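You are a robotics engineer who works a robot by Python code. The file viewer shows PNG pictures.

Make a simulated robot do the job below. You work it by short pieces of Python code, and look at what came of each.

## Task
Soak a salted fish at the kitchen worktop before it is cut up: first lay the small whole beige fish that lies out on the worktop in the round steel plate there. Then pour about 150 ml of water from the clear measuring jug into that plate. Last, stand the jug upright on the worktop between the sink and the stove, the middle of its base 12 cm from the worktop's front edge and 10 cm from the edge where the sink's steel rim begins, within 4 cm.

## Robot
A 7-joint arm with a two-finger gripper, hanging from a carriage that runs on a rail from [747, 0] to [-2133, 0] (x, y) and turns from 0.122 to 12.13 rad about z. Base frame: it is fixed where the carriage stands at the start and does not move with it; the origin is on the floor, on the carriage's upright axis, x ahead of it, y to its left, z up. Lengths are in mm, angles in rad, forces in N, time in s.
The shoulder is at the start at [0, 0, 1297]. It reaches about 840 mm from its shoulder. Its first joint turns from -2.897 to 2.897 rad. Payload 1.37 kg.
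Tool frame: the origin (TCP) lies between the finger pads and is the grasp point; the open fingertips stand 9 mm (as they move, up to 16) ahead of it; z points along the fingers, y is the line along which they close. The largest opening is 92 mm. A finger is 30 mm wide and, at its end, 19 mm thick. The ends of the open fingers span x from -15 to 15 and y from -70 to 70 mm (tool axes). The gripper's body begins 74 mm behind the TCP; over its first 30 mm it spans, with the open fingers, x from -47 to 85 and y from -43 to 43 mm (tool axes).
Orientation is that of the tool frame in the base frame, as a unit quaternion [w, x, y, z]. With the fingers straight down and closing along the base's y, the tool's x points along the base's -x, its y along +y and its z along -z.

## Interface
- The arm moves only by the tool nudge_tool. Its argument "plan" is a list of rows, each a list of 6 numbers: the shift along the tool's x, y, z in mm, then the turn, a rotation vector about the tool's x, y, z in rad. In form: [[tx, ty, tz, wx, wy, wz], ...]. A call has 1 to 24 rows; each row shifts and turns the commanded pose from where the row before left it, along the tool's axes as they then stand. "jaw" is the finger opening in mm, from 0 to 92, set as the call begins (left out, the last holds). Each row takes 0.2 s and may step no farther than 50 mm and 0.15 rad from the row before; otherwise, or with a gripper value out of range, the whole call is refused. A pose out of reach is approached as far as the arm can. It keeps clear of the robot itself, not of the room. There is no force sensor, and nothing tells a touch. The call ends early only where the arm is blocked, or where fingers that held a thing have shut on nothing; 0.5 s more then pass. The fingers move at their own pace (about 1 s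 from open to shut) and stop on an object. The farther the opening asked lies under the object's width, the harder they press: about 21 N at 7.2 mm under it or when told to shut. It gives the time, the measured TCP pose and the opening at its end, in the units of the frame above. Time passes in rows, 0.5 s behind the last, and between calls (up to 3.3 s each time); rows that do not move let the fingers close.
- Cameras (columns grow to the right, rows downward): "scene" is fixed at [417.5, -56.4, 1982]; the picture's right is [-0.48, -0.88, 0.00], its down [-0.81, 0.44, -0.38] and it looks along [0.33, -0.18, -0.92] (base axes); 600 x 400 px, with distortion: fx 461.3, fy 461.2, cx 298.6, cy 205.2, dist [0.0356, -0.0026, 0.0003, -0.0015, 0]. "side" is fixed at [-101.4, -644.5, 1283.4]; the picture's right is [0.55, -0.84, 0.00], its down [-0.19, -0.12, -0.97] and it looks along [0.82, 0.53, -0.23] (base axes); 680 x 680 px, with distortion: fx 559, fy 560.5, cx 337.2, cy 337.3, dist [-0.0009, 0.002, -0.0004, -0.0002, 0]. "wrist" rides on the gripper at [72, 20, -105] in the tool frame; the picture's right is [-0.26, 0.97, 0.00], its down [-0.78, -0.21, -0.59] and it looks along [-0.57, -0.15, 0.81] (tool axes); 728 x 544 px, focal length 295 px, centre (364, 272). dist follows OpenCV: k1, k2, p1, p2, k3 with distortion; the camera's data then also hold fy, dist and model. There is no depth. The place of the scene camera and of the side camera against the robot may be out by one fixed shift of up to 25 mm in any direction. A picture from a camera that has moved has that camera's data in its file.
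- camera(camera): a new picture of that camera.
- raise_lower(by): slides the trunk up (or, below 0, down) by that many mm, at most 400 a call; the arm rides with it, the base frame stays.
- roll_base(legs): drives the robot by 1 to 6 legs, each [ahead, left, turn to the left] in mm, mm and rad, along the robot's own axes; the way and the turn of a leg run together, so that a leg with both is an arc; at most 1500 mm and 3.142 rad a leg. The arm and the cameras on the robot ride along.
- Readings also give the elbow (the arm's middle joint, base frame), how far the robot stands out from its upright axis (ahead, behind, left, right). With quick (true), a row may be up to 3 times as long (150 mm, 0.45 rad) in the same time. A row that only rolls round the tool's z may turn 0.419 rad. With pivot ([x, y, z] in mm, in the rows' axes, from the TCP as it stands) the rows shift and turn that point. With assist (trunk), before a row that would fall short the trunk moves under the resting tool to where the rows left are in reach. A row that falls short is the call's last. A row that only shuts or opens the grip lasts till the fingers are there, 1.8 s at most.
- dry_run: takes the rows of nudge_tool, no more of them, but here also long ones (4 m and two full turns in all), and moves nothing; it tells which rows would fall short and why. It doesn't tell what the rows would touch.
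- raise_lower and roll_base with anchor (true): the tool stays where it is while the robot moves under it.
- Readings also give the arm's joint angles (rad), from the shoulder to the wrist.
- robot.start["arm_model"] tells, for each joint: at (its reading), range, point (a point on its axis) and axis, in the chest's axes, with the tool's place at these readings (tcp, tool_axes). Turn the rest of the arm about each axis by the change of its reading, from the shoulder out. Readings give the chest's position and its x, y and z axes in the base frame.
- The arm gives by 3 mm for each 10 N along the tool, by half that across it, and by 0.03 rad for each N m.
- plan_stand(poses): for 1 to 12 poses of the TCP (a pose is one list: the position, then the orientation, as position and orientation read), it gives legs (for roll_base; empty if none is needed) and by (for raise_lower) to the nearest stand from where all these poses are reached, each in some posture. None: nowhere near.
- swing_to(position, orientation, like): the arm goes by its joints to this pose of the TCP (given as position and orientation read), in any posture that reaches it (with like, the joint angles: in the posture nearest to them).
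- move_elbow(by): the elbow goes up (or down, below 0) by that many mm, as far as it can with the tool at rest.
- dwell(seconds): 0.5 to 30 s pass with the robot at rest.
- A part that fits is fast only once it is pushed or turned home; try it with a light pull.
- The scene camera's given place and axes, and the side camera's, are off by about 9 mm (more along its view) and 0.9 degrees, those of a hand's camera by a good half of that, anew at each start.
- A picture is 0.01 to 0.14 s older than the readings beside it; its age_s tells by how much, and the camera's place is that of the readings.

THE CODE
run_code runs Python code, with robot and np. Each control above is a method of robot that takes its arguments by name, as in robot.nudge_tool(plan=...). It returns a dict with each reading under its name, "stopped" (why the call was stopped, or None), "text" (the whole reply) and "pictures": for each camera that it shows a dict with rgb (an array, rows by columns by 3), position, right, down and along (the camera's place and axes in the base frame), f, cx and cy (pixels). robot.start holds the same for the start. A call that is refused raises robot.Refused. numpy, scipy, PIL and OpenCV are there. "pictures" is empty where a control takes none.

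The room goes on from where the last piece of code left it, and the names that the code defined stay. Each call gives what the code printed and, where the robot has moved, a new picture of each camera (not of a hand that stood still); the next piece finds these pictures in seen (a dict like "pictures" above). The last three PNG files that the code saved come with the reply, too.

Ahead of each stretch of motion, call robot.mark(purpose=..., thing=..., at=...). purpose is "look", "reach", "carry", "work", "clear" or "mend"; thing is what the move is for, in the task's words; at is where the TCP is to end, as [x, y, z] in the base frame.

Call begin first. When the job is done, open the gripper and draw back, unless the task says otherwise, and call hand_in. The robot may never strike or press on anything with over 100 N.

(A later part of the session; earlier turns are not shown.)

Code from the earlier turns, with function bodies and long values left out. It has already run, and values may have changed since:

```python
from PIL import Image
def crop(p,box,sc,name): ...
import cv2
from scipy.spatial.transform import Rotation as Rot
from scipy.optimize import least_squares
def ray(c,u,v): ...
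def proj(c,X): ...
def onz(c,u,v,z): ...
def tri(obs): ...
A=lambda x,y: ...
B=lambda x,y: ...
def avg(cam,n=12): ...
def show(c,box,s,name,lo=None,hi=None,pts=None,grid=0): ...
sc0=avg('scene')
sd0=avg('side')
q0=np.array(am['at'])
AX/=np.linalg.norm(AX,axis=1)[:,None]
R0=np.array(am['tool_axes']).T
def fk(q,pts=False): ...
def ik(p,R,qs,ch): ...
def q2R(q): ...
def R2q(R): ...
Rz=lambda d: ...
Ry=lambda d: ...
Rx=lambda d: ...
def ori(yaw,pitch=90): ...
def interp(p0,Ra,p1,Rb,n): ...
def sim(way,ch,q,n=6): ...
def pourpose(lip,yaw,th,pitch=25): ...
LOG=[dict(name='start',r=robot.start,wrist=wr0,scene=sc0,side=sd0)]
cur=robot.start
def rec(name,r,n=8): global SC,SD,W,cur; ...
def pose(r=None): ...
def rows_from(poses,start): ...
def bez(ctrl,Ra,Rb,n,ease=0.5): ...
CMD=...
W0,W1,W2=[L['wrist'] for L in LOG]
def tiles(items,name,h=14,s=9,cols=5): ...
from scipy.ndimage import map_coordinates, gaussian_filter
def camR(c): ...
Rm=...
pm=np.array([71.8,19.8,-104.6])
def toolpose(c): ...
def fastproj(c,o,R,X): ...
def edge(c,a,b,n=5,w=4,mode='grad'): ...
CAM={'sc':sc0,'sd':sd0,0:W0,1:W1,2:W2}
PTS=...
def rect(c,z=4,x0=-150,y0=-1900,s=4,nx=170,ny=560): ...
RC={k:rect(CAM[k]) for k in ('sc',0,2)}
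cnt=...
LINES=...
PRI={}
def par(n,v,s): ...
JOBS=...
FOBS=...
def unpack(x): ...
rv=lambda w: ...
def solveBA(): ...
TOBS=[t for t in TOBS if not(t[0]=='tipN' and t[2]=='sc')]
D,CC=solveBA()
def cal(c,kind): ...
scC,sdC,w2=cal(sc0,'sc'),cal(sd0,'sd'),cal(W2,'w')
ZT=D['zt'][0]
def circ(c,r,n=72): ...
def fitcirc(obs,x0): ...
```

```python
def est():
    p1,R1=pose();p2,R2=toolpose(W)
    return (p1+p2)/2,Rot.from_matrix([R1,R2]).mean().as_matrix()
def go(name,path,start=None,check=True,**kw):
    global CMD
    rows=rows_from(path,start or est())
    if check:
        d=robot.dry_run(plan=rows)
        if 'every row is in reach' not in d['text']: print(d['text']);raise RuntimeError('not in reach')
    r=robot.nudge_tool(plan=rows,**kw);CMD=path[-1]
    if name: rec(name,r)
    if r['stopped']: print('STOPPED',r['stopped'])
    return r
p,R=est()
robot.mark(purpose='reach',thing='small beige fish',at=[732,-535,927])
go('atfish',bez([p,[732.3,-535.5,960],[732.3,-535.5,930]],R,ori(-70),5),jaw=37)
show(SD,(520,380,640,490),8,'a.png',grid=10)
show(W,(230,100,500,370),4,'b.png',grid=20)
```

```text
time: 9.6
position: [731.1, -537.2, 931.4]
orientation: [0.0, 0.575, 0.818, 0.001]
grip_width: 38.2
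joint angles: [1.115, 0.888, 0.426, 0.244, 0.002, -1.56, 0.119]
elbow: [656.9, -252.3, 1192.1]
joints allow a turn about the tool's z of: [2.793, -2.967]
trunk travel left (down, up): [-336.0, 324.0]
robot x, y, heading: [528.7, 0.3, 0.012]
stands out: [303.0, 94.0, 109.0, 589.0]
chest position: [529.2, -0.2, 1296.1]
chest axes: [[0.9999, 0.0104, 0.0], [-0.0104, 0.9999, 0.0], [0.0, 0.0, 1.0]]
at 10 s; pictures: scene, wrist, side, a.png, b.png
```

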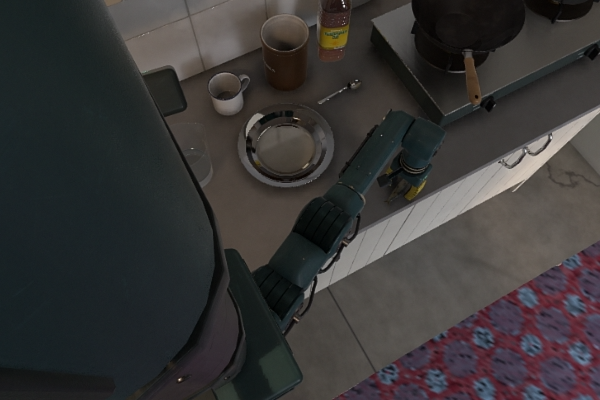

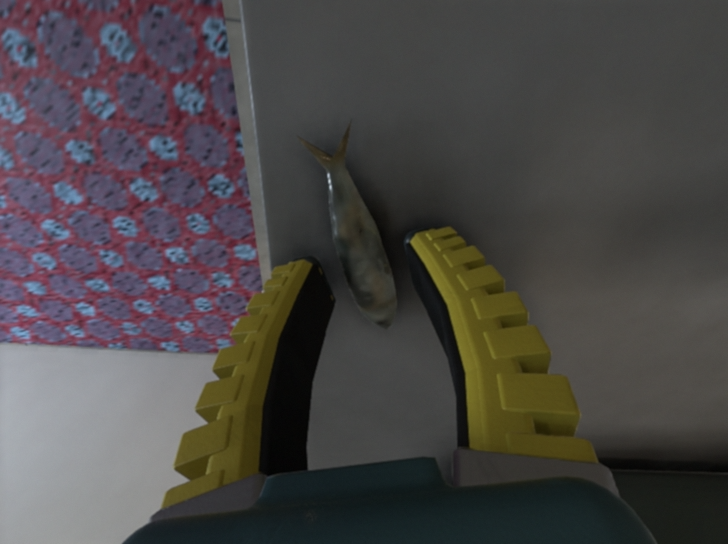

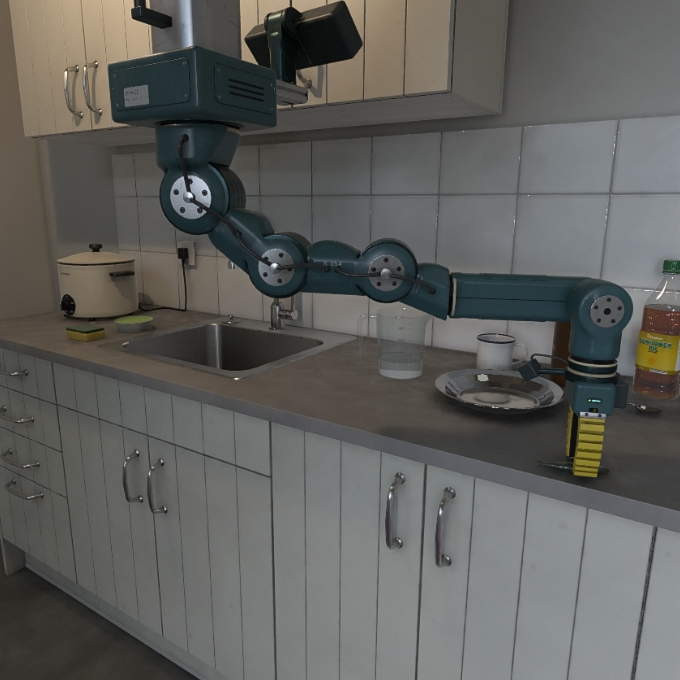

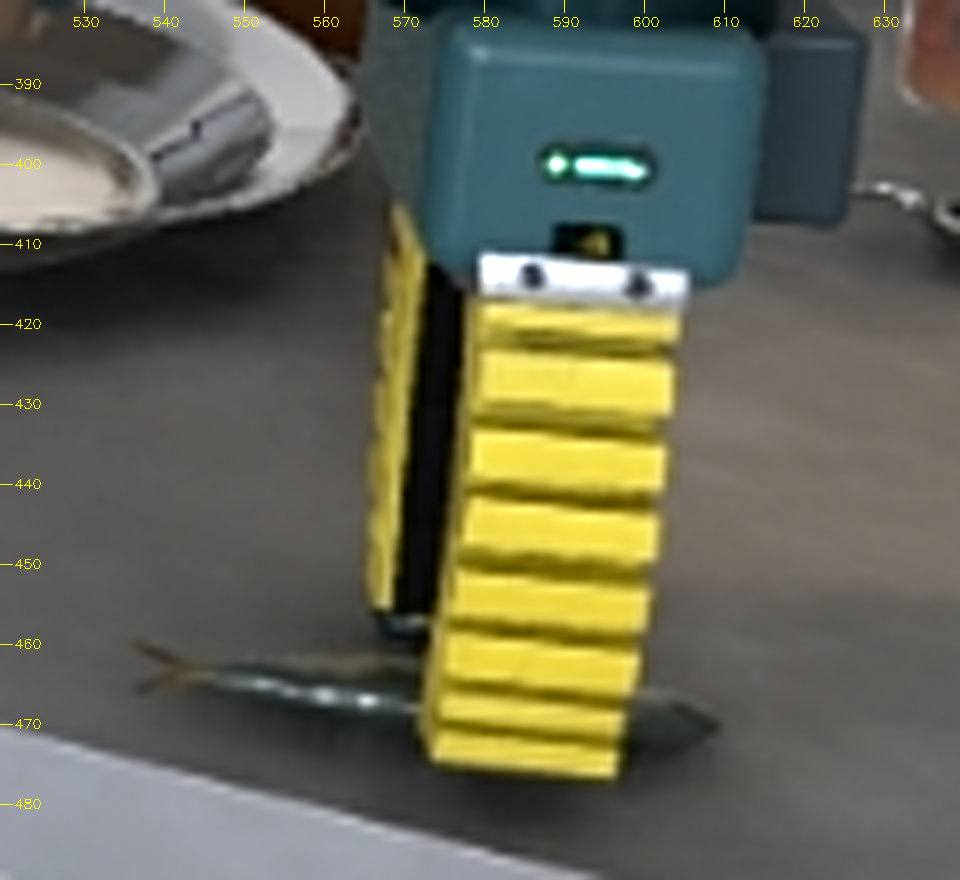

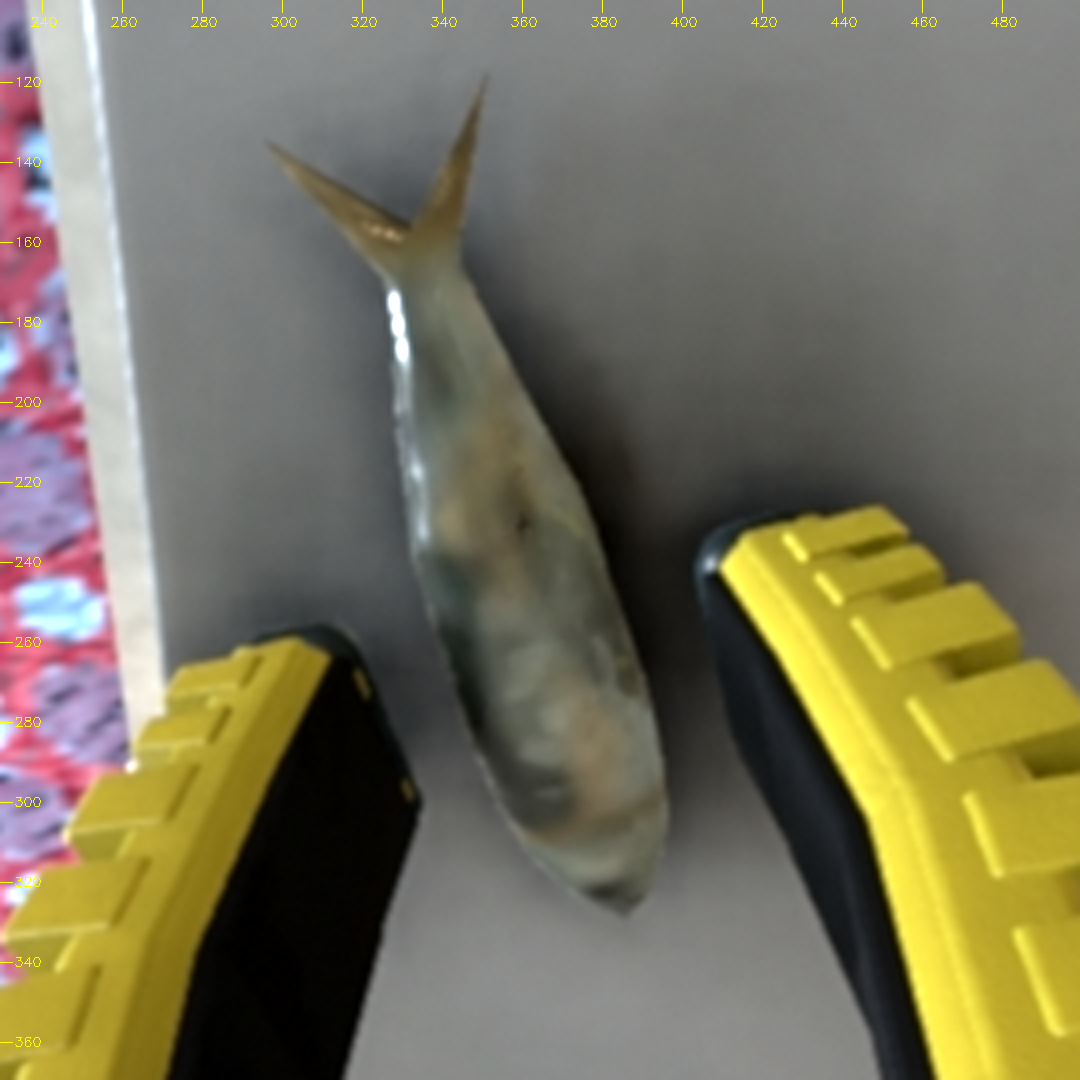

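```python
W3=W;CAM[3]=W3;par('tp3',[0,0,0],.8);par('tr3',[0,0,0],.002)
PTS['nose'].append((3,386,327.5));PTS['t1'].append((3,296,135));PTS['t2'].append((3,351,118));PTS['fork'].append((3,334,160))
TOBS+= [('led',3,'sd',594,400.2)]
LINES.append((3,edge(W3,(241,10),(268,240),3,3,'bright'),1,'xe','zt'))
par('f38',[19.1,11],[1,2.5]);FOBS+=[('f38',1,-1,317,261),('f38',-1,-1,334.5,300),('f38',1,1,403.5,240)]
D,CC=solveBA();ZT=D['zt'][0]
pp,RR=CC[1][3];print(pp,est()[0])
for n in('nose','fork'):print(n,RR.T@(D[n]-pp))
wt=dict(W3);wt.update(position=CC[2],right=CC[3][:,0],down=CC[3][:,1],along=CC[3][:,2])
def onx(c,u,v,x):
    o,r=ray(c,u,v);return o+r*(x-o[0])/r[0]
for uv in [(403.5,240),(408,232),(425,227),(409,241),(446,304),(465,372),(469,447),(455,232),(500,275),(549,355),(578,405)]: print(uv,onx(wt,*uv,14))
```

```text
[(('ys', 'zt', 1), [0.9, -2.3, 0.1, 0.5]), (('f53', 1, -1), [1.3, -0.1]), (('f53', -1, 1), [0.6, -1.9]), (('f92', 1, 1), [0.2, 1.3]), (('f38', 1, -1), [0.2, -1.6]), (('f38', -1, -1), [0.5, 1.5])]
scp [ 12.452 -20.737  -4.049] +- [2.909 2.984 2.051]
scr [-0.003  0.002 -0.001] +- [0.002 0.002 0.002]
sdp [ 6.14  -6.716  2.179] +- [2.296 2.451 1.719]
sdr [-0.004 -0.004  0.001] +- [0.001 0.002 0.003]
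wp [ 3.033 -2.324  7.726] +- [0.799 0.276 1.214]
wr [-0.009  0.009 -0.009] +- [0.002 0.002 0.002]
tp0 [ 0.237 -0.195 -0.38 ] +- [0.735 0.745 0.664]
tp1 [0.195 0.046 0.229] +- [0.759 0.737 0.738]
tp2 [-1.082 -0.584 -0.533] +- [0.641 0.625 0.611]
xe [685.691] +- [0.693]
zt [910.189] +- [1.017]
ys [173.117] +- [0.893]
xd [727.044] +- [1.5]
yd1 [48.193] +- [1.115]
yd2 [-296.799] +- [1.085]
yd3 [-642.915] +- [1.198]
nose [ 746.052 -575.67   916.052] +- [0.751 1.092 1.311]
t1 [ 702.009 -483.619  915.604] +- [0.715 0.907 1.361]
t2 [ 720.896 -476.8    916.091] +- [0.685 0.918 1.442]
fork [ 715.302 -490.92   915.448] +- [0.681 0.919 1.225]
T [727.439  48.45  734.065] +- [2.428 1.44  2.075]
fl [ 356.376 -397.475    3.493] +- [2.356 1.885 2.525]
sinkc [795.311 191.449 907.411] +- [1.155 1.259 6.127]
drain [1029.182  442.783  741.279] +- [4.392 4.754 7.213]
led [   0.057  -41.856 -102.676] +- [0.644 1.371 0.831]
tipN [ -0.555 -41.829  13.341] +- [0.674 3.543 1.453]
cube [  78.89    18.57  -121.626] +- [1.006 1.752 1.172]
d6 [33.861] +- [1.322]
d2 [57.634] +- [5.488]
d3 [50.418] +- [6.854]
d4 [46.463] +- [9.112]
f53 [27.258 11.063] +- [0.445 1.16 ]
f92 [54.603  6.235] +- [0.716 1.187]
fw [12.466] +- [0.305]
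fb [ 22.055 -70.643] +- [0.334 1.078]
tp3 [0.427 0.814 0.348] +- [0.622 0.626 0.605]
f38 [19.024  9.836] +- [0.412 1.207]
[ 732.006 -537.046  930.768] [ 731.339 -537.53   930.91 ]
nose [-41.154   0.053  14.564]
fork [49.    -0.045 15.502]
(403.5, 240) [14.    18.681  6.964]
(408, 232) [14.    21.238 12.551]
(425, 227) [14.    28.5   13.429]
(409, 241) [14.    20.692  5.241]
(446, 304) [ 14.     26.27  -33.678]
(465, 372) [ 14.    25.3  -56.22]
(469, 447) [ 14.     21.694 -71.638]
(455, 232) [14.    38.471  4.173]
(500, 275) [ 14.     44.135 -25.9  ]
(549, 355) [ 14.     43.614 -55.339]
(578, 405) [ 14.     43.149 -66.782]
at 10 s; pictures: none, as the robot has not moved
```

```python
robot.mark(purpose='reach',thing='small beige fish',at=[732,-537,924])
r=robot.nudge_tool(plan=[[0,0,6.3,0,0,0]])
r=robot.nudge_tool(plan=[[0]*6],jaw=16)
rec('fishgrip',r)
show(W,(200,100,600,500),3,'b.png',grid=20)
```

```text
time: 11.5
position: [731.8, -535.9, 924.5]
orientation: [0.001, 0.573, 0.82, -0.001]
grip_width: 19.7
joint angles: [1.115, 0.887, 0.414, 0.244, 0.0, -1.545, 0.113]
elbow: [655.3, -253.6, 1190.4]
joints allow a turn about the tool's z of: [2.793, -2.967]
trunk travel left (down, up): [-336.0, 324.0]
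robot x, y, heading: [528.7, 0.3, 0.012]
stands out: [303.0, 94.0, 109.0, 589.0]
chest position: [529.0, 0.3, 1297.5]
chest axes: [[0.9999, 0.0104, 0.0002], [-0.0104, 0.9999, -0.0001], [-0.0002, 0.0001, 1.0]]
at 12 s; pictures: scene, wrist, side, b.png
```

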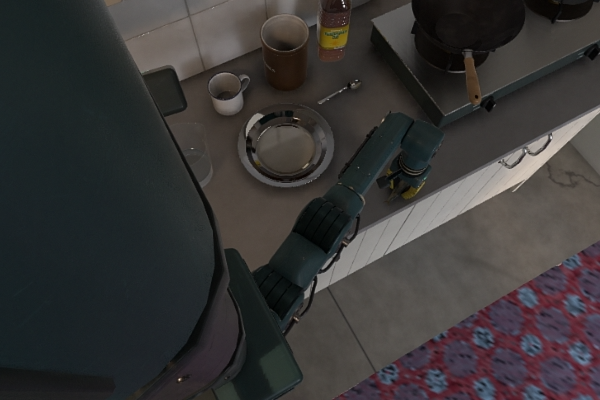

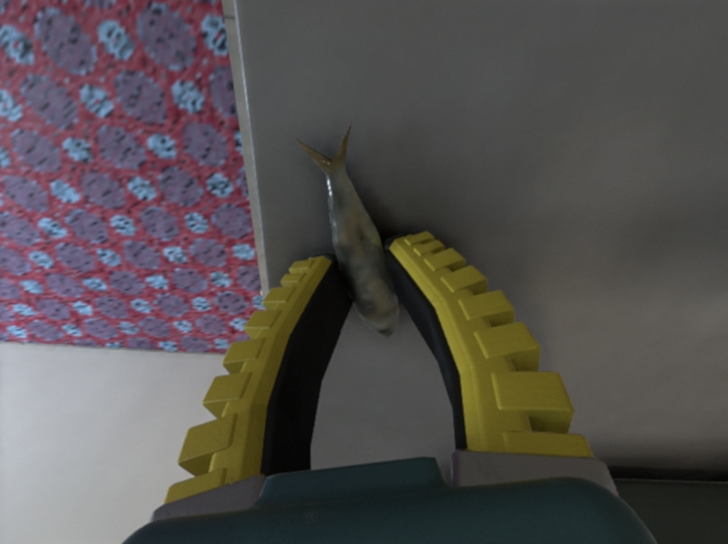

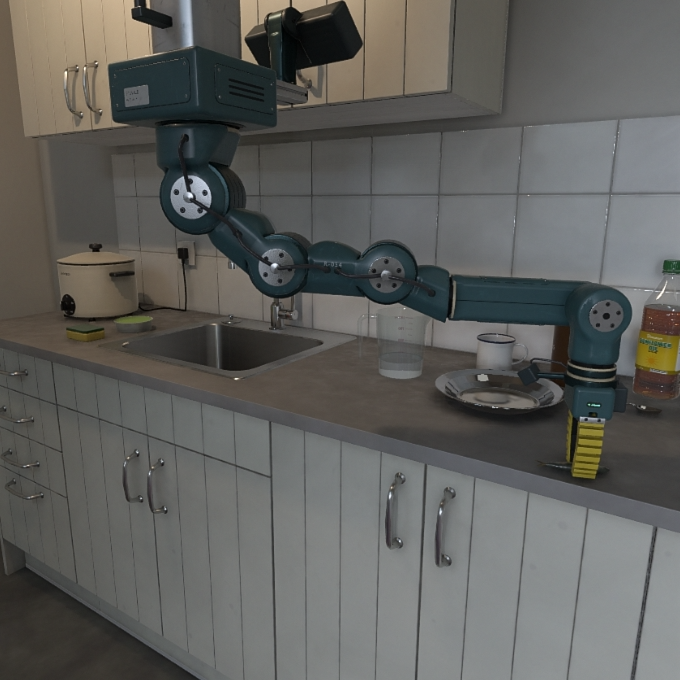

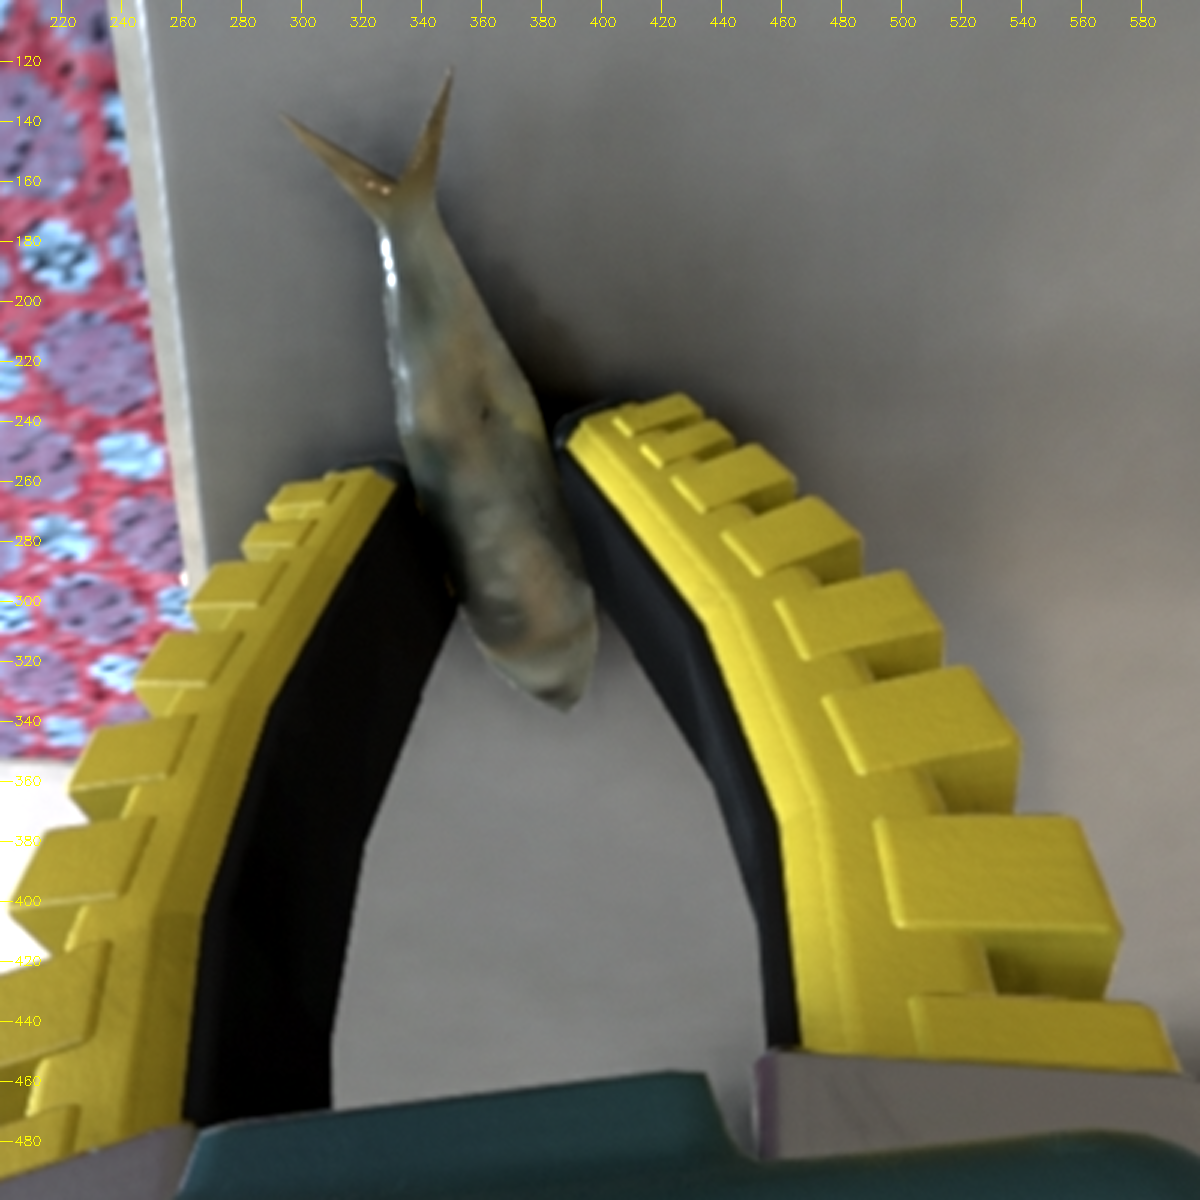

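```python
p,R=est()
robot.mark(purpose='carry',thing='small beige fish',at=[978,-354,928])
path=bez([p,p+[0,0,85],[880,-445,1000],[978,-354,1020],[978,-354,945]],R,ori(5),18,0.6)
print([np.round(x[0]) for x in path])
go('overplate',path)
show(W,(0,0,728,544),2,'c.png',grid=50,lo=0,hi=200)
```

```text
[array([ 732., -536.,  933.]), array([ 735., -534.,  942.]), array([ 740., -531.,  953.]), array([ 749., -525.,  965.]), array([ 764., -515.,  975.]), array([ 783., -503.,  984.]), array([ 805., -487.,  991.]), array([ 830., -470.,  996.]), array([ 856., -451.,  999.]), array([ 882., -432., 1000.]), array([ 906., -413.,  999.]), array([ 928., -396.,  996.]), array([ 946., -381.,  991.]), array([ 961., -369.,  983.]), array([ 970., -361.,  973.]), array([ 975., -356.,  963.]), array([ 977., -354.,  953.]), array([ 978., -354.,  945.])]
time: 15.6
position: [977.7, -356.1, 945.2]
orientation: [0.0, -0.041, 0.999, -0.002]
grip_width: 19.1
joint angles: [0.574, 0.855, 0.476, 0.274, -0.002, -1.606, -0.648]
elbow: [764.3, -147.1, 1192.7]
joints allow a turn about the tool's z of: [3.665, -2.269]
trunk travel left (down, up): [-336.0, 324.0]
robot x, y, heading: [528.7, 0.3, 0.012]
stands out: [520.0, 94.0, 109.0, 406.0]
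chest position: [528.7, 0.4, 1297.5]
chest axes: [[0.9999, 0.0104, 0.0], [-0.0104, 0.9999, 0.0], [0.0, 0.0, 1.0]]
at 16 s; pictures: scene, wrist, side, c.png
```

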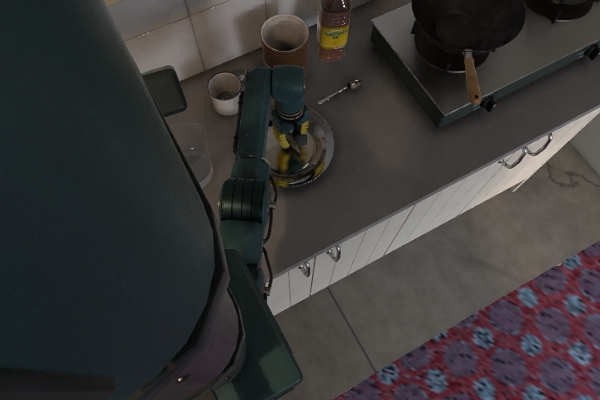

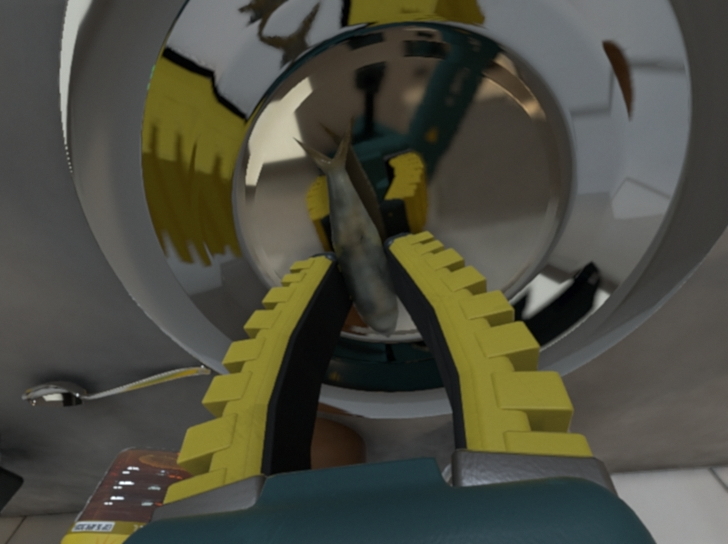

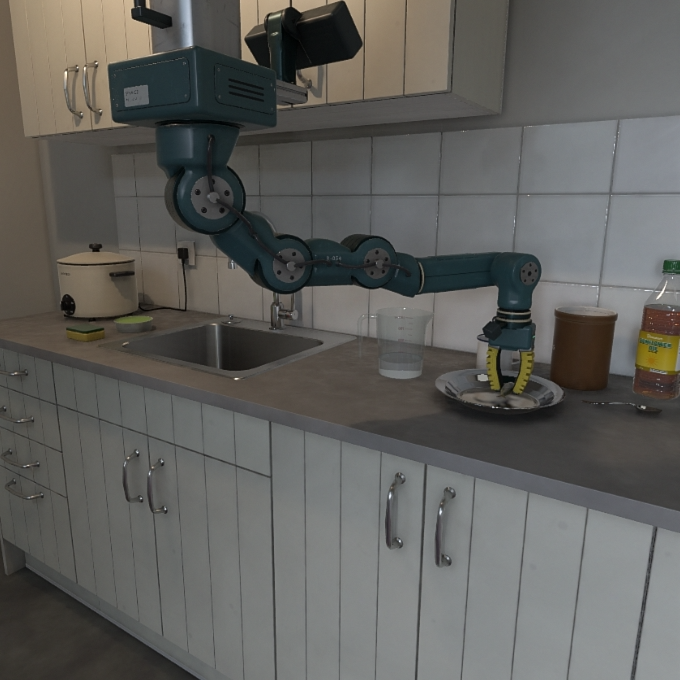

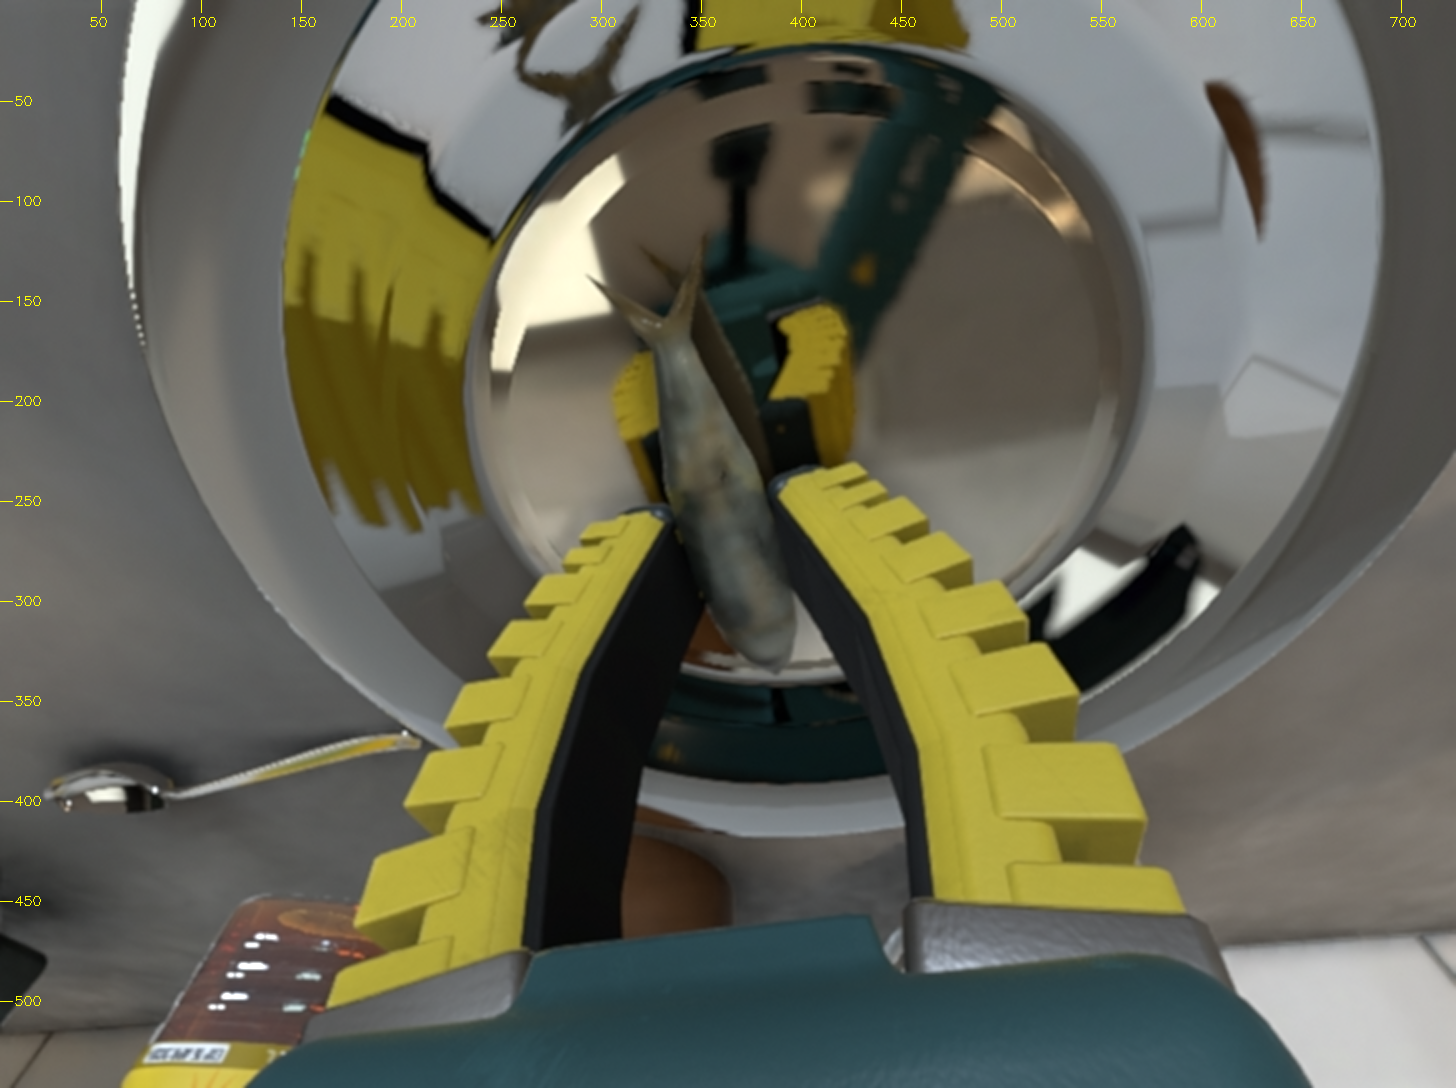

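```python
scC,sdC=cal(sc0,'sc'),cal(sd0,'sd');w=cal(W,'w');WPL=W
p,R=est()
t=onz(w,293,137,p[2]-9);o,rr=ray(w,319,122);k=np.linalg.lstsq(rr[:2,None],(t-o)[:2],rcond=None)[0];m=o+rr*k;print(t,m,'floor',(t[2]+m[2])/2)
print('plate rim',fitcirc([(w,[(58,70),(90,225),(170,335),(390,417),(620,338),(720,235)]),(scC,[A(471,340),A(858,338),A(664,173),A(664,511),A(540,471),A(800,464)]),(sdC,[B(380,455),B(900,495),B(570,395),B(700,557)])],[970,-340,940,124]))
for uv in [(231,190),(575,160),(400,342),(400,22)]: print('floor edge r',np.linalg.norm(onz(w,*uv,914)[:2]-[970.5,-339]))
for uv in [(140,150),(690,100),(390,390)]: print('well edge r',np.linalg.norm(onz(w,*uv,934)[:2]-[970.5,-339]))
J=lambda x,y:(135+(x+.5)/11-.5,110+(y+.5)/11-.5)
K=lambda x,y:(345+(x+.5)/11-.5,295+(y+.5)/11-.5)
print('rim',fitcirc([(scC,[J(214,400),J(243,520),J(350,620),J(470,644),J(620,610),J(755,498),J(260,275),J(346,198)]),(sdC,[K(335,182),K(600,131),K(600,238),K(450,228),K(450,145)])],[1025,-90,1048,57]))
print('water',fitcirc([(scC,[J(390,620),J(630,425),J(835,610),J(600,822),J(470,480),J(760,755)]),(sdC,[K(372,688),K(852,692),K(610,628),K(610,752)])],[1025,-90,945,50]))
print('base',fitcirc([(scC,[J(630,884),J(860,690),J(780,830),J(510,848)]),(sdC,[K(372,850),K(848,858),K(610,926),K(450,902),K(780,905)])],[1025,-90,912,48]))
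for n,a,b in [('handle end',J(322,932),K(163,700)),('handle root',J(312,600),K(345,212)),('handle corner',J(195,725),K(170,235)),('spout',J(750,163),K(975,198))]:
    print(n,tri([(scC,*a),(sdC,*b)]))
for a in [J(275,570),J(352,628),J(180,672),J(250,725)]: print(onz(scC,*a,1042))
```

```text
[ 917.662 -371.639  935.83 ] [ 920.598 -369.312  889.552] floor 912.6908620690444
plate rim (array([ 971.188, -339.211,  937.891,  124.628]), array([-0.1,  0.3, -0.2, -0.5,  0.2,  0. , -0.1,  0.1,  0.4, -0.2, -0. ,
       -0.5,  0.2,  0.2, -0.6, -0.3]))
floor edge r 79.18790739328875
floor edge r 78.19874740033902
floor edge r 79.56310896043108
floor edge r 77.66671939363145
well edge r 103.80257802059141
well edge r 102.87282279191183
well edge r 101.05160297262134
rim (array([1019.038,  -96.305, 1056.835,   58.96 ]), array([-0. ,  0.1, -0.2, -0. ,  0.2, -0.1, -0.1,  0.1,  0. , -0.4,  0.2,
       -0.2,  0.3]))
water (array([1020.516,  -96.372,  950.605,   49.938]), array([ 0.1, -0. , -0.1, -0.2, -0. ,  0.2,  0. , -0. ,  0. ,  0. ]))
base (array([1020.876,  -96.862,  914.79 ,   49.646]), array([-0.1,  0. ,  0. ,  0.1,  0. , -0.1, -0.2, -0.2,  0.4]))
handle end (array([983.971,  -9.422, 942.731]), [0.2, 0.2])
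handle root (array([ 997.265,  -43.093, 1048.87 ]), [0.4, 0.4])
handle corner (array([ 984.711,  -10.169, 1042.751]), [0.9, 0.9])
spout (array([1044.033, -162.83 , 1057.645]), [0.2, 0.2])
[1011.215  -38.488 1042.   ]
[ 991.295  -47.201 1042.   ]
[ 998.473  -12.65  1042.   ]
[ 980.511  -20.58  1042.   ]
at 16 s; pictures: none, as the robot has not moved
```

```python
p,R=est()
robot.mark(purpose='carry',thing='small beige fish',at=[978,-355,928])
go(None,bez([p,[978.5,-355,927.8]],R,R,3,0.5))
robot.mark(purpose='clear',thing='small beige fish',at=[978,-355,928])
r=robot.nudge_tool(plan=[[0]*6],jaw=38)
rec('released',r)
JC=np.array([1020.3,-96.5]);HY=22.6;HP=np.array([984.2,-9.6,1010])
Rg=ori(HY,4)
p,R=est()
pre=HP-Rg[:,2]*70+[0,0,4]
up=[(p+[0,0,10],R),(p+[-2,1,30],R)]
path=up+bez([up[-1][0],[965,-350,1040],[850,-230,1050],[860,-70,1030],pre],R,Rg,20,0.35)
q=np.array(cur['joint angles']);ch=np.array(cur['chest position'])
for pp,RR in path:
    q,e=ik(pp,RR,q,ch);print(np.round(pp),np.round(q,2),round(e,1),'cam',np.round(pp+RR@D['cube']),'d jug',round(np.linalg.norm((pp+RR@[0,-35,10])[:2]-JC)))
print(robot.dry_run(plan=rows_from(path,(p,R)))['text'])
```

```text
time: 17.1
position: [980.6, -353.6, 927.1]
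orientation: [0.001, -0.041, 0.999, -0.003]
grip_width: 38.9
joint angles: [0.569, 0.866, 0.431, 0.269, -0.002, -1.562, -0.642]
elbow: [765.5, -146.5, 1189.8]
joints allow a turn about the tool's z of: [3.491, -2.269]
trunk travel left (down, up): [-336.0, 324.0]
robot x, y, heading: [528.7, 0.3, 0.012]
stands out: [520.0, 94.0, 109.0, 405.0]
chest position: [528.9, 0.2, 1297.5]
chest axes: [[0.9999, 0.0104, 0.0001], [-0.0104, 0.9999, -0.0003], [-0.0001, 0.0003, 1.0]]
[ 981. -354.  938.] [ 0.56  0.87  0.45  0.27 -0.   -1.58 -0.64] 0.0 cam [ 901. -342. 1060.] d jug 295
[ 979. -353.  958.] [ 0.56  0.83  0.52  0.29 -0.   -1.64 -0.64] 0.0 cam [ 899. -341. 1080.] d jug 294
[ 976. -352.  970.] [ 0.57  0.74  0.64  0.35  0.03 -1.68 -0.66] 0.0 cam [ 890. -341. 1088.] d jug 293
[ 971. -348.  982.] [ 0.59  0.63  0.75  0.42  0.07 -1.73 -0.67] 0.0 cam [ 879. -339. 1095.] d jug 289
[ 964. -341.  993.] [ 0.6   0.52  0.85  0.5   0.12 -1.76 -0.68] 0.0 cam [ 866. -335. 1101.] d jug 283
[ 955. -331. 1003.] [ 0.62  0.4   0.96  0.59  0.17 -1.8  -0.69] 0.0 cam [ 851. -328. 1105.] d jug 275
[ 945. -319. 1012.] [ 0.64  0.26  1.06  0.7   0.23 -1.82 -0.69] 0.0 cam [ 834. -319. 1106.] d jug 265
[ 935. -303. 1019.] [ 0.65  0.11  1.16  0.81  0.3  -1.84 -0.68] 0.0 cam [ 816. -306. 1105.] d jug 252
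[ 923. -285. 1025.] [ 0.67 -0.04  1.24  0.94  0.38 -1.84 -0.68] 0.0 cam [ 798. -291. 1100.] d jug 238
[ 912. -264. 1030.] [ 0.69 -0.2   1.3   1.08  0.46 -1.82 -0.67] 0.0 cam [ 781. -274. 1093.] d jug 222
[ 902. -240. 1033.] [ 0.71 -0.37  1.34  1.23  0.55 -1.78 -0.68] 0.0 cam [ 766. -254. 1083.] d jug 205
[ 894. -216. 1035.] [ 0.73 -0.52  1.35  1.38  0.63 -1.72 -0.69] 0.0 cam [ 753. -233. 1071.] d jug 188
[ 887. -191. 1035.] [ 0.74 -0.66  1.34  1.51  0.72 -1.64 -0.71] 0.0 cam [ 744. -211. 1057.] d jug 172
[ 883. -166. 1035.] [ 0.74 -0.78  1.3   1.63  0.79 -1.56 -0.75] 0.0 cam [ 739. -189. 1042.] d jug 156
[ 881. -142. 1034.] [ 0.73 -0.88  1.26  1.72  0.86 -1.47 -0.8 ] 0.0 cam [ 737. -167. 1028.] d jug 143
[ 881. -119. 1032.] [ 0.71 -0.95  1.21  1.79  0.93 -1.37 -0.86] 0.0 cam [ 739. -146. 1013.] d jug 131
[ 883.  -99. 1030.] [ 0.68 -0.99  1.17  1.83  1.   -1.28 -0.92] 0.0 cam [ 743. -128. 1000.] d jug 121
[ 888.  -81. 1028.] [ 0.65 -1.02  1.12  1.85  1.06 -1.2  -0.98] 0.0 cam [ 751. -111.  987.] d jug 112
[ 894.  -66. 1025.] [ 0.61 -1.02  1.08  1.85  1.12 -1.12 -1.03] 0.0 cam [760. -97. 976.] d jug 105
[ 901.  -54. 1023.] [ 0.57 -1.01  1.05  1.84  1.18 -1.05 -1.09] 0.0 cam [770. -85. 966.] d jug 98
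[ 910.  -44. 1021.] [ 0.54 -0.98  1.02  1.81  1.23 -1.   -1.15] 0.0 cam [782. -75. 957.] d jug 91
[ 920.  -36. 1019.] [ 0.51 -0.94  0.99  1.78  1.29 -0.95 -1.2 ] 0.0 cam [796. -68. 949.] d jug 84
every row is in reach
at 17 s; pictures: scene, wrist, side
```

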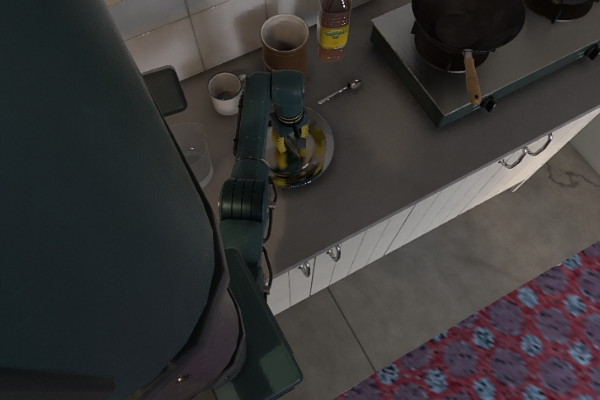

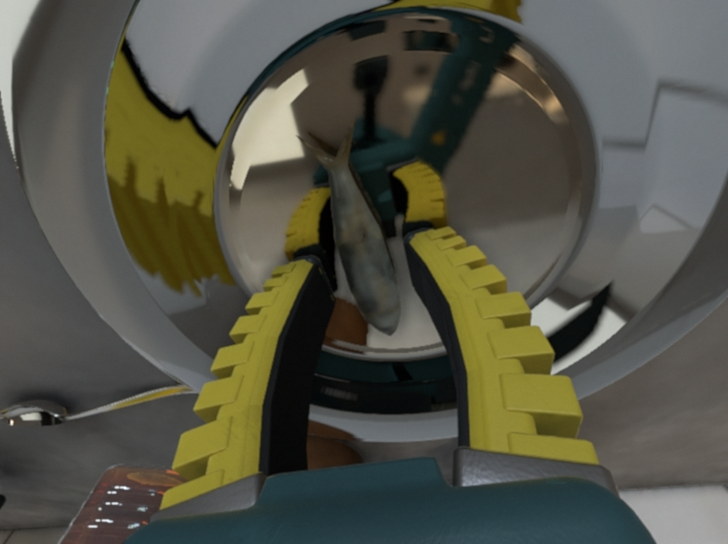

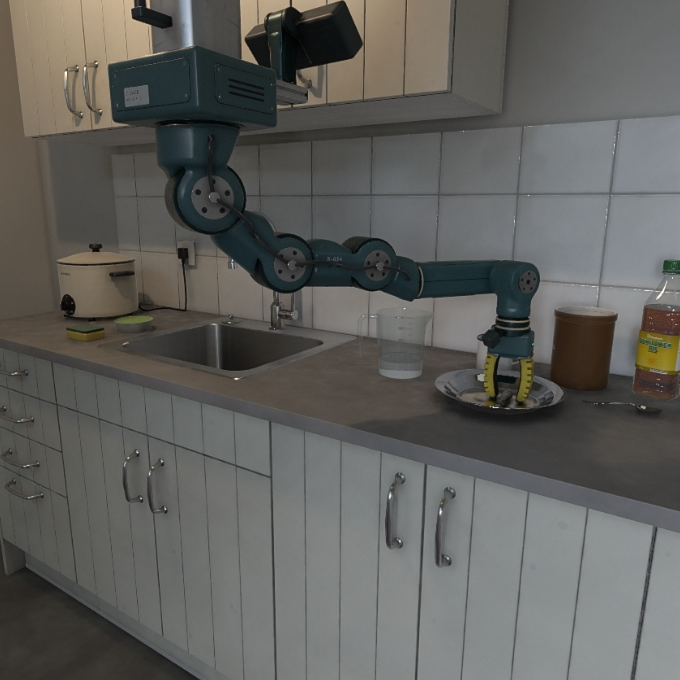

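```python
robot.mark(purpose='reach',thing='clear measuring jug',at=[978,-12,1010])
go('prejug',path,start=(p,R))
show(W,(0,0,728,544),2,'c.png',grid=50,lo=0,hi=220)
```

```text
time: 22.0
position: [916.3, -36.8, 1017.1]
orientation: [0.669, -0.144, 0.716, 0.136]
grip_width: 38.9
joint angles: [0.538, -0.969, 1.03, 1.747, 1.319, -0.97, -1.23]
elbow: [451.7, 42.2, 1054.8]
joints allow a turn about the tool's z of: [4.363, -1.92]
trunk travel left (down, up): [-336.0, 324.0]
robot x, y, heading: [528.7, 0.3, 0.012]
stands out: [417.0, 194.0, 142.0, 179.0]
chest position: [528.7, 0.4, 1297.5]
chest axes: [[0.9999, 0.0104, -0.0001], [-0.0104, 0.9999, 0.0], [0.0001, 0.0, 1.0]]
at 22 s; pictures: scene, wrist, side, c.png
```

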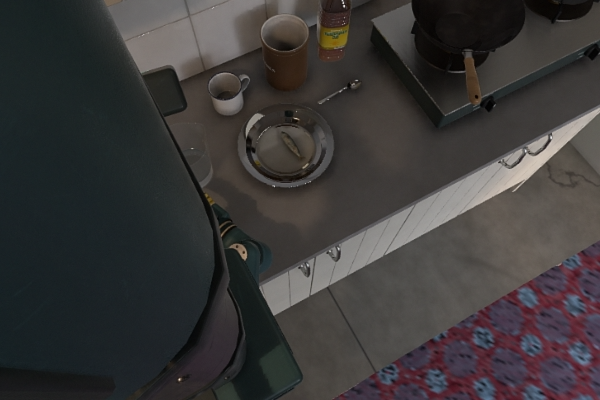

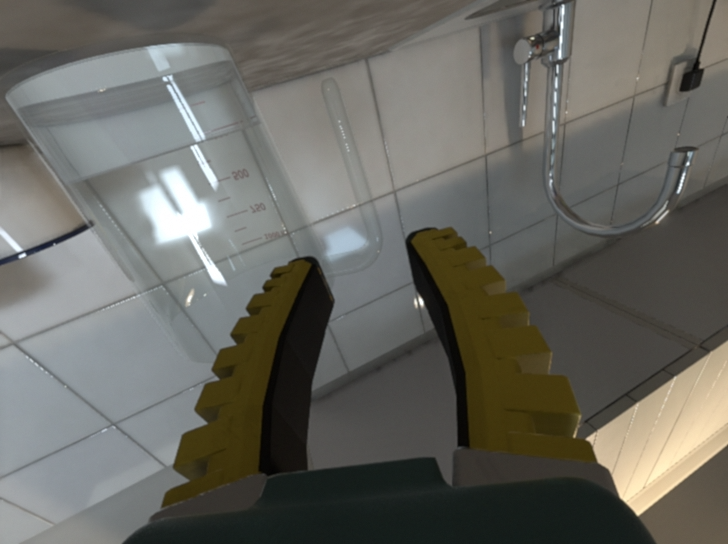

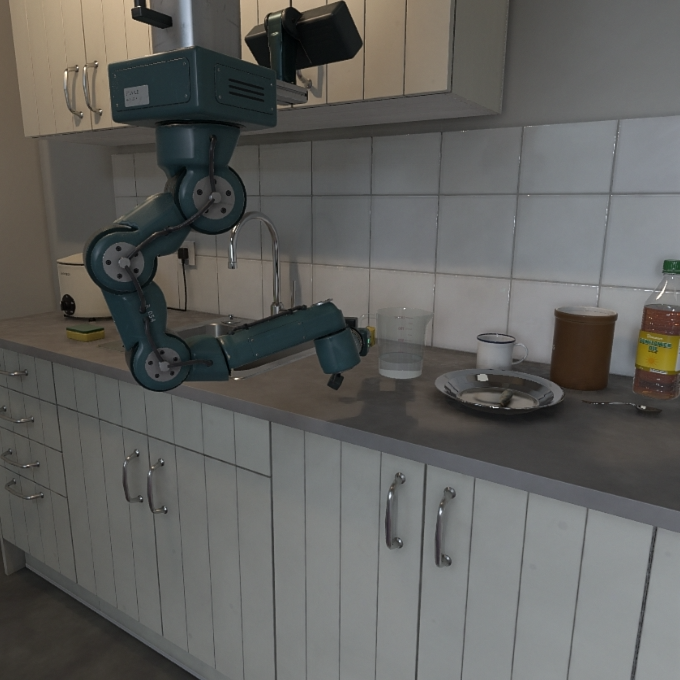

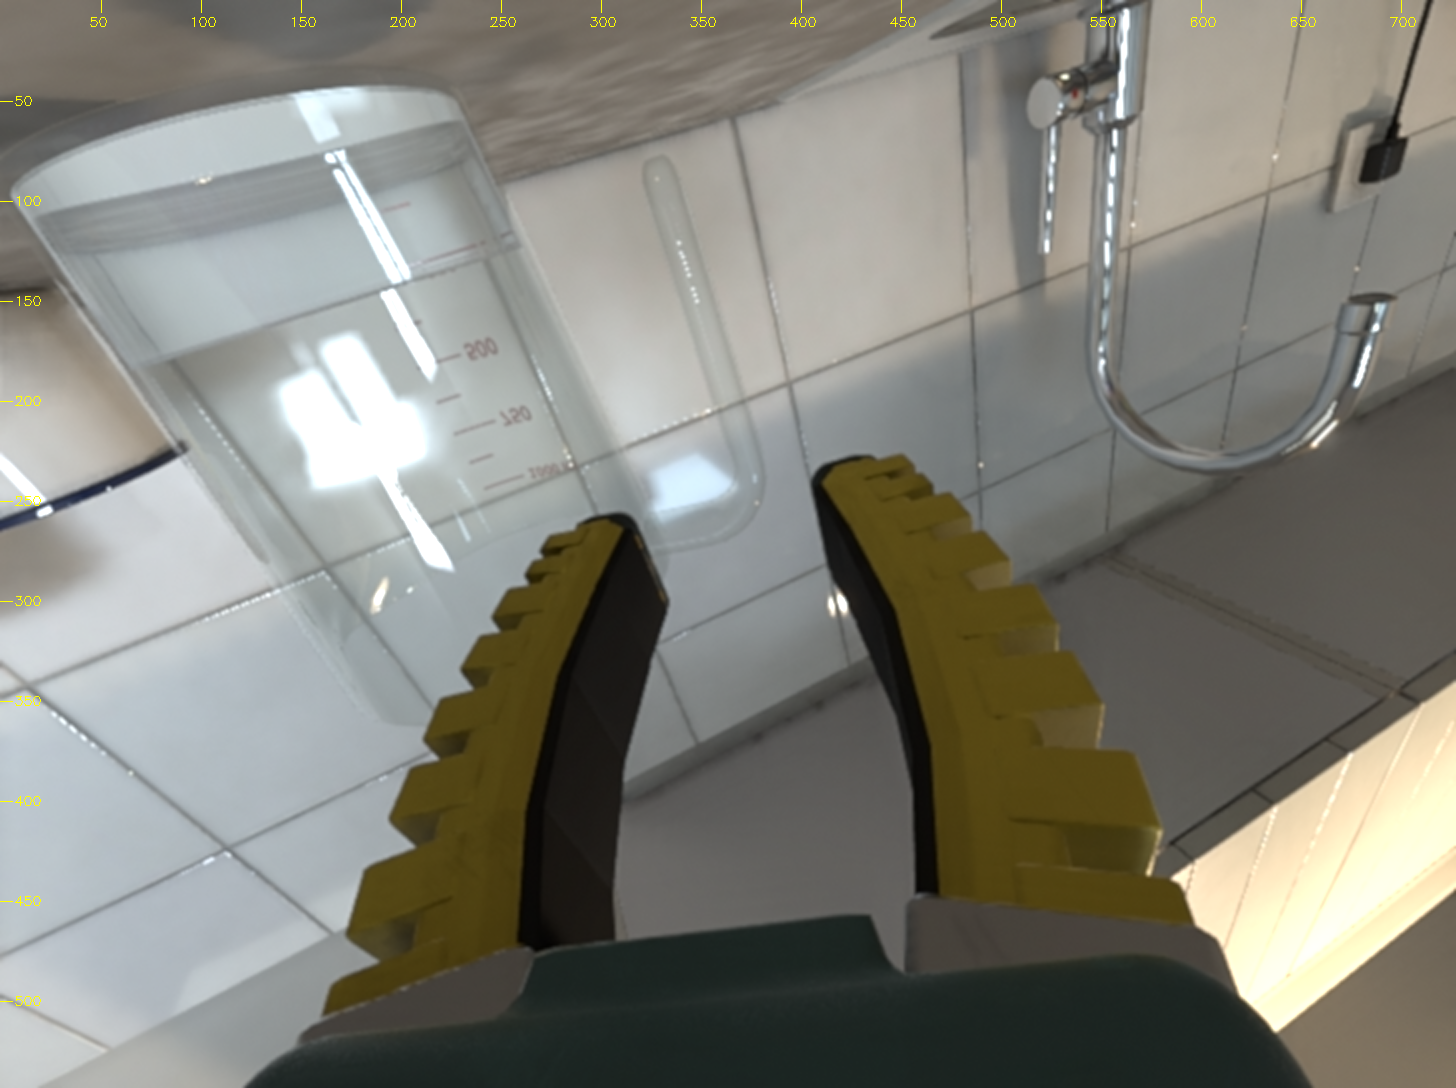

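```python
WJ=avg('wrist',24);wj=cal(WJ,'w');SDfish=SD;SCfish=SC
print(wj['position'],est()[0],toolpose(WJ)[0])
pts=np.vstack([circ([*JC,1057],59),circ([*JC,950.6],50),circ([*JC,911],48),[[*HP[:2],z] for z in range(943,1045,5)]])
show(wj,(0,20,400,380),3,'a.png',grid=20,pts=pts,lo=90,hi=190)
show(wj,(160,30,400,290),5,'b.png',grid=10,lo=100,hi=190)
show(wj,(0,60,240,380),4,'c.png',grid=10,lo=90,hi=180)
```

```text
[817.108 -61.096 949.339] [ 916.993  -37.2   1017.211] [ 917.686  -37.599 1017.323]
at 22 s; pictures: a.png, b.png, c.png
```

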